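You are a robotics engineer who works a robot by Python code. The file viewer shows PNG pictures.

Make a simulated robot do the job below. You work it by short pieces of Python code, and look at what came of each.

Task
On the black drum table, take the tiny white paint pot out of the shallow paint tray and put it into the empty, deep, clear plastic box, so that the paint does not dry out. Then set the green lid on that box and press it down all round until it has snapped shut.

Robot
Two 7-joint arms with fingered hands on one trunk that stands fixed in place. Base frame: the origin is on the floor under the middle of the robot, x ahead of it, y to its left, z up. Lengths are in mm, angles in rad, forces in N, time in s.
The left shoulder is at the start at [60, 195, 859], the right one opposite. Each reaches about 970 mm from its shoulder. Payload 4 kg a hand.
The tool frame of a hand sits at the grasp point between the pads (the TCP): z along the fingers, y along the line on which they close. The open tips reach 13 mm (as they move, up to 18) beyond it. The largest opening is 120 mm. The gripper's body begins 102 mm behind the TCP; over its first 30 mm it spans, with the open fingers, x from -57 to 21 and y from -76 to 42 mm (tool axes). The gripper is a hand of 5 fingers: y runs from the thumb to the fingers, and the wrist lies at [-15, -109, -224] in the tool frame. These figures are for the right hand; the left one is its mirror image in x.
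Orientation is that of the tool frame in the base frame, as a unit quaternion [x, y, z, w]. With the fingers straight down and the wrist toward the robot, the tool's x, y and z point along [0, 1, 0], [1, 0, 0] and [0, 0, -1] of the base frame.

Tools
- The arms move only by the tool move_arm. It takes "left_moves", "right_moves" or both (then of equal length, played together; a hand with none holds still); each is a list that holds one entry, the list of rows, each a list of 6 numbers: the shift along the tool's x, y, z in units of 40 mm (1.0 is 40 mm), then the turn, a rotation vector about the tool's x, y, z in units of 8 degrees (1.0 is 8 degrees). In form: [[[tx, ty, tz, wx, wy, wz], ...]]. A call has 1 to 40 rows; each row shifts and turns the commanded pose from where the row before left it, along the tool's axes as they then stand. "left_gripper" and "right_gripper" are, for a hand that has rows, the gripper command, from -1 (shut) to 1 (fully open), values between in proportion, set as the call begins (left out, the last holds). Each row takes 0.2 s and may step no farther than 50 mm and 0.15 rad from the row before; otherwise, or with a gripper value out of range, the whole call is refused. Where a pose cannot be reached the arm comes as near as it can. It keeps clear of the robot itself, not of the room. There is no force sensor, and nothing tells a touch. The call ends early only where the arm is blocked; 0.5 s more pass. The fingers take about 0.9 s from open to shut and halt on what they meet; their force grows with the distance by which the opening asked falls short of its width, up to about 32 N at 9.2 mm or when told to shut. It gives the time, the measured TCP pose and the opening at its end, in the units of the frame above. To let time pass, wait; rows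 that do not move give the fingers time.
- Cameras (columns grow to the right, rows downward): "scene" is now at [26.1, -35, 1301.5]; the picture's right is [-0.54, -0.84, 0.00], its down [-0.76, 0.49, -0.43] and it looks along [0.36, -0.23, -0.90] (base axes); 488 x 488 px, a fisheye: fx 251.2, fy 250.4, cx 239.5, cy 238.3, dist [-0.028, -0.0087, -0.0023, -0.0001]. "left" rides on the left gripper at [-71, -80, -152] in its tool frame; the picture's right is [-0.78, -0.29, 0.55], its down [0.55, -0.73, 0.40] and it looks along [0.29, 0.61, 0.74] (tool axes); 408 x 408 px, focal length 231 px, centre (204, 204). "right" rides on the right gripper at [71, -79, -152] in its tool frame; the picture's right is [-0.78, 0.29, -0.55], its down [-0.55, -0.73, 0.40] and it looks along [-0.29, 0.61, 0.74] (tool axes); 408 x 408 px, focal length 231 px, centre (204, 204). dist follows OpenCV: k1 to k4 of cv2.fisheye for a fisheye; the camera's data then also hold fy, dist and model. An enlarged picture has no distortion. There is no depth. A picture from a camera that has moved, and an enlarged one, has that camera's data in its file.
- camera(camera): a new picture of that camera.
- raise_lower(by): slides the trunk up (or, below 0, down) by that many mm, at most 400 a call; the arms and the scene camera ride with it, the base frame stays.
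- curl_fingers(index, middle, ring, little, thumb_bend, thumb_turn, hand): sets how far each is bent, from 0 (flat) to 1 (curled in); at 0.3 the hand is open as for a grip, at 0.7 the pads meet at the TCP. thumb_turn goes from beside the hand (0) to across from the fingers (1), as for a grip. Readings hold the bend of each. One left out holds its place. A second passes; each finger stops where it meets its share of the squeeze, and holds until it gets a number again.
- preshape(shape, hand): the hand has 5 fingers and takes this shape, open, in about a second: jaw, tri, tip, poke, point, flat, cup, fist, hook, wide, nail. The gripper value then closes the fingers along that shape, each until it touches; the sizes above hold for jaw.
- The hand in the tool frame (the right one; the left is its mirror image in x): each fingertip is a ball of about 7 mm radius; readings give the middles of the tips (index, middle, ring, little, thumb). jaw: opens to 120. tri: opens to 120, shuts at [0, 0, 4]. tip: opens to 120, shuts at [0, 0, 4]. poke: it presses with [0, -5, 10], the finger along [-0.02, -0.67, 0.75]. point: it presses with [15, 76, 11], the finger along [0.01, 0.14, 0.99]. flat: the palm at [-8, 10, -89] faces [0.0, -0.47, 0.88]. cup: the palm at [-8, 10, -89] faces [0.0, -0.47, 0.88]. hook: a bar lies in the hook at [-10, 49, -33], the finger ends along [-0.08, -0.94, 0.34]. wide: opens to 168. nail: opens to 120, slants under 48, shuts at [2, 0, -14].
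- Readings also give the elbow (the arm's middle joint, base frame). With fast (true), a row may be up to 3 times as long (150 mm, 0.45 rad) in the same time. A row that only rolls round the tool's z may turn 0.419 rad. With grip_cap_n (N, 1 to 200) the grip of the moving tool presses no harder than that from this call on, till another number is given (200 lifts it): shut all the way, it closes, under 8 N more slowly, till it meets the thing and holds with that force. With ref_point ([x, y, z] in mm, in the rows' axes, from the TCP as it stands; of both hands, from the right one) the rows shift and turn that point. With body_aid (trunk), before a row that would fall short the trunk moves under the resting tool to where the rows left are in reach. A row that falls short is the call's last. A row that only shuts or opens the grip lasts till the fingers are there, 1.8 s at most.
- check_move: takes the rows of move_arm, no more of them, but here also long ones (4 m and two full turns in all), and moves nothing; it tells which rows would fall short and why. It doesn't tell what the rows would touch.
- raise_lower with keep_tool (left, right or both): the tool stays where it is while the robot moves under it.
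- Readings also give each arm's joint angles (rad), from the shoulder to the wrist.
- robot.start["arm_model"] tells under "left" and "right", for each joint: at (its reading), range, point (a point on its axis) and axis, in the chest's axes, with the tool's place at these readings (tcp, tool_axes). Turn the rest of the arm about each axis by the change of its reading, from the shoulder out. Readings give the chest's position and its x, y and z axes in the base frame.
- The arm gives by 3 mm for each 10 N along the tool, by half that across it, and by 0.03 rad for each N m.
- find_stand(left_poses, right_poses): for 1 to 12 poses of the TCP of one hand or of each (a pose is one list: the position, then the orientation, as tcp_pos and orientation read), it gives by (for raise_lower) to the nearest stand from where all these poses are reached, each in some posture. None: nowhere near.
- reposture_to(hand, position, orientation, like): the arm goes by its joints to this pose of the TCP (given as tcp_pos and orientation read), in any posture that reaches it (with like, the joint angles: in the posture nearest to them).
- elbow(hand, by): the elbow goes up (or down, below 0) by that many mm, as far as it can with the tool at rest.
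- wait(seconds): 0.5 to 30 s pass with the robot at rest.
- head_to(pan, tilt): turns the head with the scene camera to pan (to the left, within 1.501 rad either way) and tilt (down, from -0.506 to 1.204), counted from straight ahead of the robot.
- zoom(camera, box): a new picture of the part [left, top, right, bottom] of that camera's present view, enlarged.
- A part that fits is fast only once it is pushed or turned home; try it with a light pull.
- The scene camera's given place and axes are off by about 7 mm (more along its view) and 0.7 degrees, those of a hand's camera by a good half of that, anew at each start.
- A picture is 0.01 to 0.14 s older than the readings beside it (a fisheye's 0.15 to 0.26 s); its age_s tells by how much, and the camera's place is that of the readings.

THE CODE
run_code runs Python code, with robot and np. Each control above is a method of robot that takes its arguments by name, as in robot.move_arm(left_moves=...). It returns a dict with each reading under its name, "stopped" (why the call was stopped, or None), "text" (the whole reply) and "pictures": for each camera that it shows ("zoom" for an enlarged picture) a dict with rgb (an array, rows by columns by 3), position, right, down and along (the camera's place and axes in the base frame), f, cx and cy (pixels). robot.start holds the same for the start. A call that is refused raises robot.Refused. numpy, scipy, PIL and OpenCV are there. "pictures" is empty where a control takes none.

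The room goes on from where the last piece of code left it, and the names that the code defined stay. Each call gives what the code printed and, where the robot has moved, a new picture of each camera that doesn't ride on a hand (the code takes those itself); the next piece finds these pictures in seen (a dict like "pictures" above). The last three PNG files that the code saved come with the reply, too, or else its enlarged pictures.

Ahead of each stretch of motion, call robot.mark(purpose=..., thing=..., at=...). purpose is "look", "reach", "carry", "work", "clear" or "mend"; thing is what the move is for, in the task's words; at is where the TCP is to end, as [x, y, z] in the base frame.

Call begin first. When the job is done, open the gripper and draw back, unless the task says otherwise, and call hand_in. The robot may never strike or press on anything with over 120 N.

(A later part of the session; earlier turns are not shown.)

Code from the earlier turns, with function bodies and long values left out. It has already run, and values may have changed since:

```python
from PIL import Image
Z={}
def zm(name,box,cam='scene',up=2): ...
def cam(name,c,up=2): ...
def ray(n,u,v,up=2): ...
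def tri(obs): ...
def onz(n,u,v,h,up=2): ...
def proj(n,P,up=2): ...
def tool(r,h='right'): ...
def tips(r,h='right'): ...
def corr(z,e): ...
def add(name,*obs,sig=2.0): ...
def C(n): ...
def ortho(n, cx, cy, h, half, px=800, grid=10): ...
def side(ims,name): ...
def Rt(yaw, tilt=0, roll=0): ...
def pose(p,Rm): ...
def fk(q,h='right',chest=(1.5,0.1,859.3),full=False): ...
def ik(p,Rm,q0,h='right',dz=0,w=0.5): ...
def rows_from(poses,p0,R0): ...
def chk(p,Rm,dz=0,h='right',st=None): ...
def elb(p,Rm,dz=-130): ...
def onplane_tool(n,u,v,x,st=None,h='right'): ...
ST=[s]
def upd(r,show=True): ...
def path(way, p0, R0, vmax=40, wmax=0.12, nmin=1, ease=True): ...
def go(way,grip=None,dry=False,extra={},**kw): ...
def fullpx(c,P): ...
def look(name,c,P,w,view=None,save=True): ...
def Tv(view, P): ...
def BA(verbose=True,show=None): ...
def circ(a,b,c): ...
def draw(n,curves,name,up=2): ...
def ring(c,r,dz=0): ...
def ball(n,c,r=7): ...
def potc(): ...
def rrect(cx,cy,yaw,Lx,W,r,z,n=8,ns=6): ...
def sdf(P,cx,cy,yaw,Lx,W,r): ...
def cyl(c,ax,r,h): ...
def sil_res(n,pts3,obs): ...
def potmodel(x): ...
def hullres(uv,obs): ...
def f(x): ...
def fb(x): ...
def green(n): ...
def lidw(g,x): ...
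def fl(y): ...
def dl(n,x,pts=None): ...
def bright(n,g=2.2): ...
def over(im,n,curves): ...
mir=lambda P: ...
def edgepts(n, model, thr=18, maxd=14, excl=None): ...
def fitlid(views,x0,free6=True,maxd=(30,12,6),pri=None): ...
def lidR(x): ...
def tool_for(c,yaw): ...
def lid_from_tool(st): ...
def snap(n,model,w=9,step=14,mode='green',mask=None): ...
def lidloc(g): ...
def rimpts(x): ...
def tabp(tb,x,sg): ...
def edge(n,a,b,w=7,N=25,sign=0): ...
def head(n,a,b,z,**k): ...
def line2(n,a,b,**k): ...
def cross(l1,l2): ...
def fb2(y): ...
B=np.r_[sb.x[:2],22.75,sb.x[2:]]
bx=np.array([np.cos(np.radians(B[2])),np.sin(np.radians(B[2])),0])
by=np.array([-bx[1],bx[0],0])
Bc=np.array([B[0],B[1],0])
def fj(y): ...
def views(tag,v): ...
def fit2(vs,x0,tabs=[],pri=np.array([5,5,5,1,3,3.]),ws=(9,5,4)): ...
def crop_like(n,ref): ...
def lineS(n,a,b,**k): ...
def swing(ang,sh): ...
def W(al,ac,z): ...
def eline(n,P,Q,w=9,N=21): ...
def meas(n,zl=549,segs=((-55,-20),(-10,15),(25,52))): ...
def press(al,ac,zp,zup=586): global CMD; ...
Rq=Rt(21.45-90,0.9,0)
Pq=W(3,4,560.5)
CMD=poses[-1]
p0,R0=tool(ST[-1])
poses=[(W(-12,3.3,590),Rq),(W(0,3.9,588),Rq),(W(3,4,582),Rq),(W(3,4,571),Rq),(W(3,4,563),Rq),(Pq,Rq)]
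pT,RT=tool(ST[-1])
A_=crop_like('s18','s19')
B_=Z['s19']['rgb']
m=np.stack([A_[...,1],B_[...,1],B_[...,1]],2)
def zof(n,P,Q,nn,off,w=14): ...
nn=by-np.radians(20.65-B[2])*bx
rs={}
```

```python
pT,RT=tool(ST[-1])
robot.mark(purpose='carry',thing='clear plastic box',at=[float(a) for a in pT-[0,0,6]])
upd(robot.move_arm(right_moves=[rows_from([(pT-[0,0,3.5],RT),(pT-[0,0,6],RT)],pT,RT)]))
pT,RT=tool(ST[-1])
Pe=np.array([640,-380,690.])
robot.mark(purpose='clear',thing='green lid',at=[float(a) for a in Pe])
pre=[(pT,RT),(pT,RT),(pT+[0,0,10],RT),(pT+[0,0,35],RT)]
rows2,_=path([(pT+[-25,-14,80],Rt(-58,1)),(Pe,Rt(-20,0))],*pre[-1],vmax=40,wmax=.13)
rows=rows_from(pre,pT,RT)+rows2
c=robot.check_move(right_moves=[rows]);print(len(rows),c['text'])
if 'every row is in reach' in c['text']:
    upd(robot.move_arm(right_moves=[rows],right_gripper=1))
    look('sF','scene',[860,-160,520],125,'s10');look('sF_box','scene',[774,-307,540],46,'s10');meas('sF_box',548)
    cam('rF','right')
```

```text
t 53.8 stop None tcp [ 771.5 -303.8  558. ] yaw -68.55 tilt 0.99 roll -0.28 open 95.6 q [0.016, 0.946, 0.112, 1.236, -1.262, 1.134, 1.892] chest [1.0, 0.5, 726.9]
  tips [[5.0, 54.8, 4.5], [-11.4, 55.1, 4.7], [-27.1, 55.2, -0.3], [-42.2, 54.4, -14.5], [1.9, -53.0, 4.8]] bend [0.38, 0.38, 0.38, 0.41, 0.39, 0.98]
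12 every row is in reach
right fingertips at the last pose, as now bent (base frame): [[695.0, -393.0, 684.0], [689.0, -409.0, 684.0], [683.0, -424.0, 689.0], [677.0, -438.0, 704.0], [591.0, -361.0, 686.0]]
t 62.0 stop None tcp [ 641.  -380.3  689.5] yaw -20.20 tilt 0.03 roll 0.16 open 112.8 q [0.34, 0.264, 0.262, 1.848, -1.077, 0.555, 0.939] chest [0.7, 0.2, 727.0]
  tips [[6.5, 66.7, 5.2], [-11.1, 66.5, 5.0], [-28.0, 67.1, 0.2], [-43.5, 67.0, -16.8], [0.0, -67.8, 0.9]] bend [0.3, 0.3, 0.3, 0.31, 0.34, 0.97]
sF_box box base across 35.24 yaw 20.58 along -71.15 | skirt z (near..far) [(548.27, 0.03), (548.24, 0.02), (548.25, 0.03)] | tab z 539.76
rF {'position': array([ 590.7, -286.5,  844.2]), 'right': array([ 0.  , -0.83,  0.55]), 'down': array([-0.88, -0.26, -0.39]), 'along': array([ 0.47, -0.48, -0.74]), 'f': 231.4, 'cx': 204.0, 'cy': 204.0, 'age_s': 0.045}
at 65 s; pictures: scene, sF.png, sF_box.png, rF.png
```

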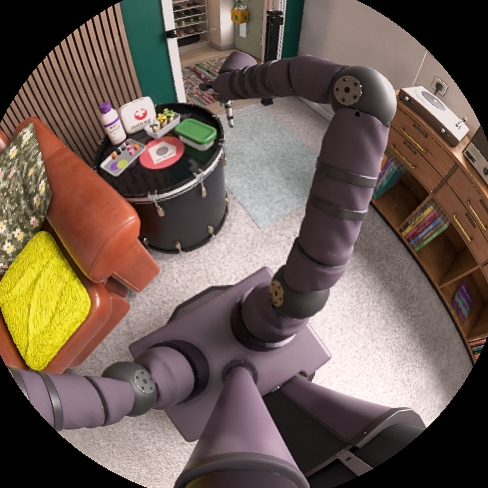

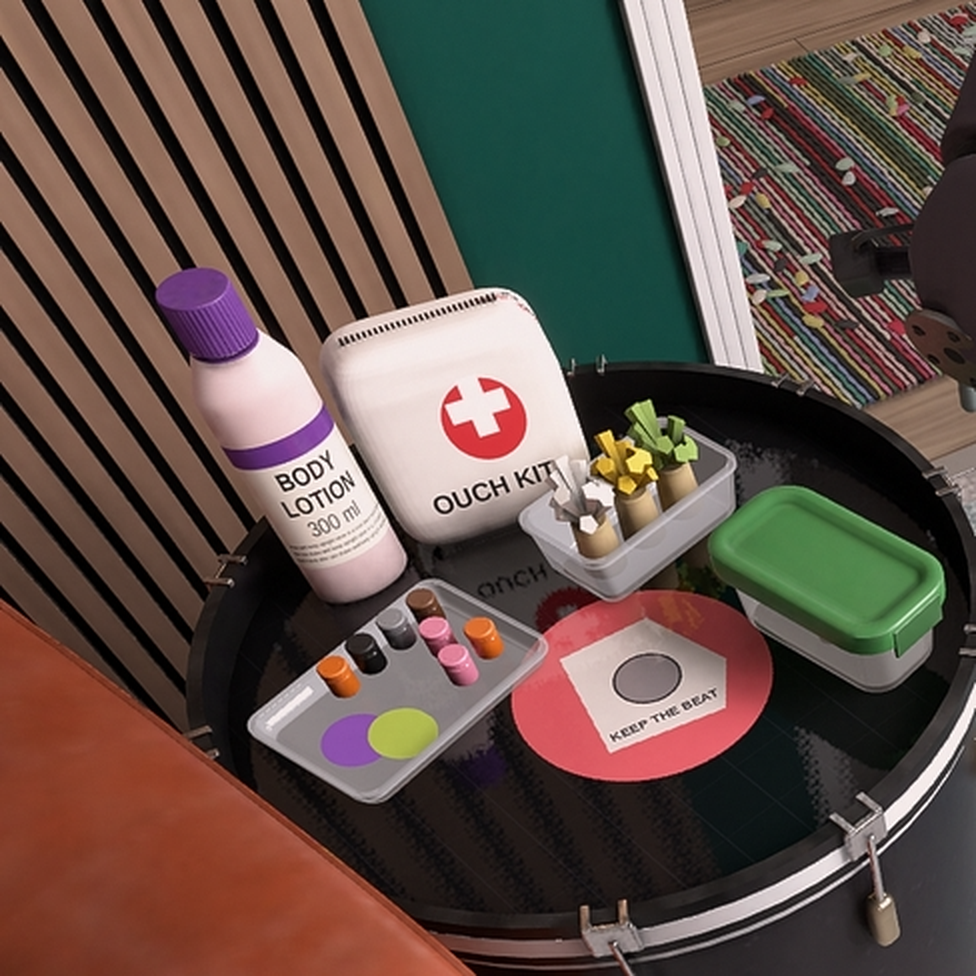

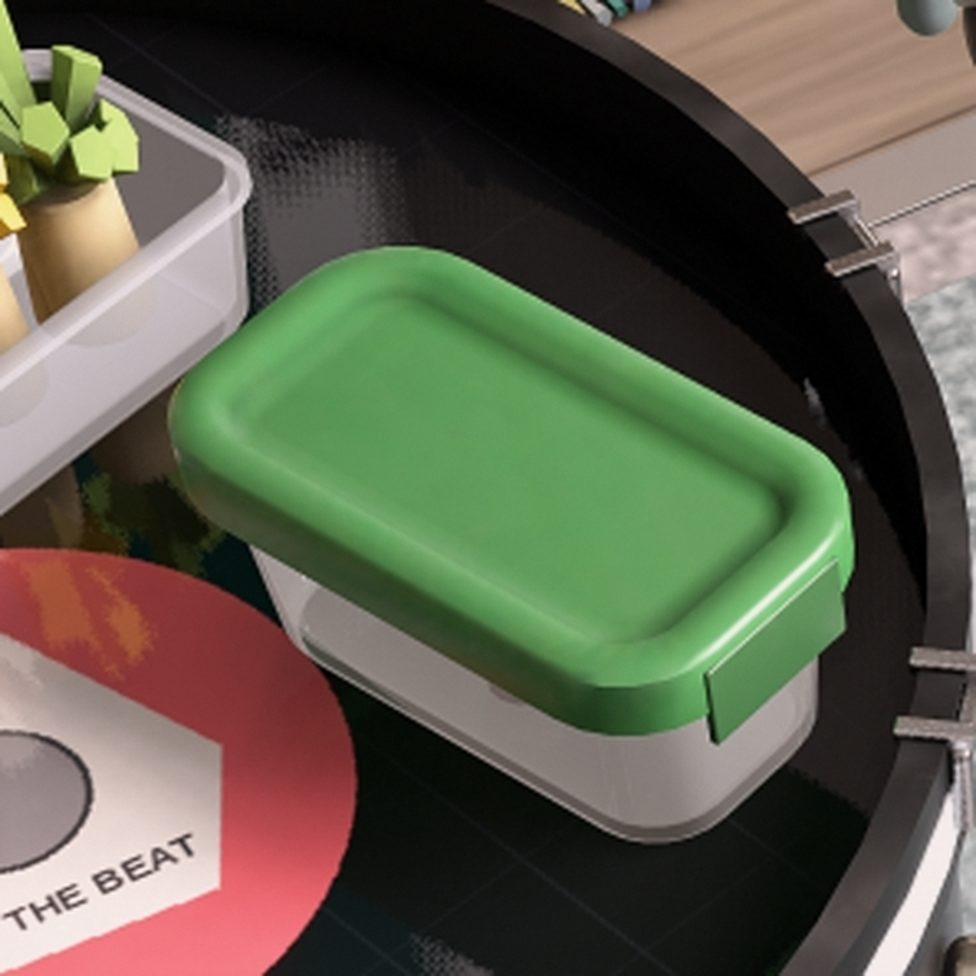

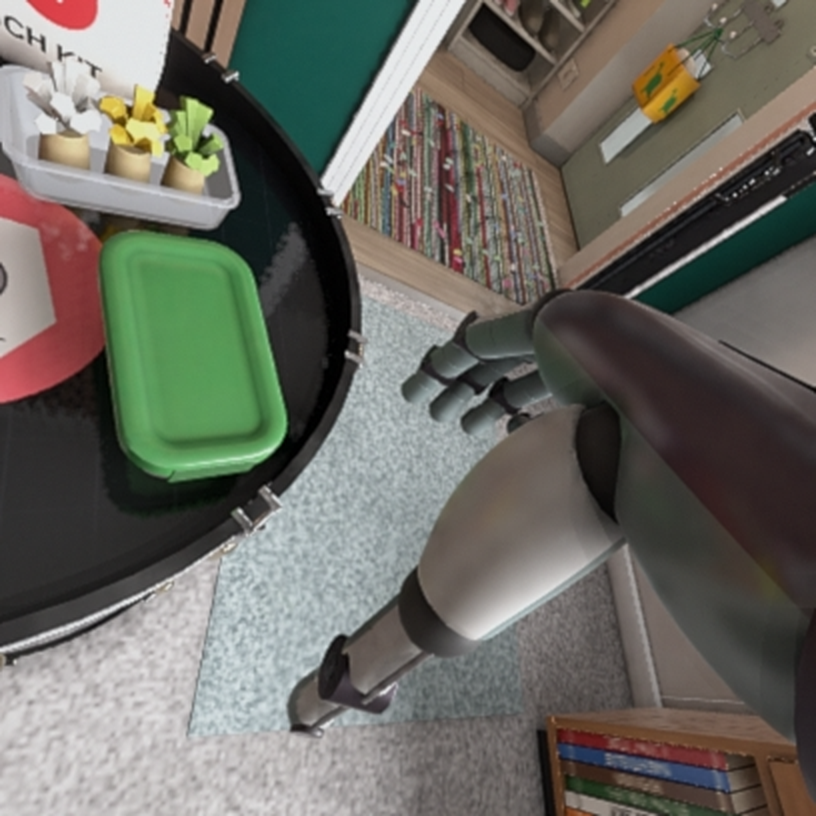

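Request:
hand_in()

```text
Handed in.
```

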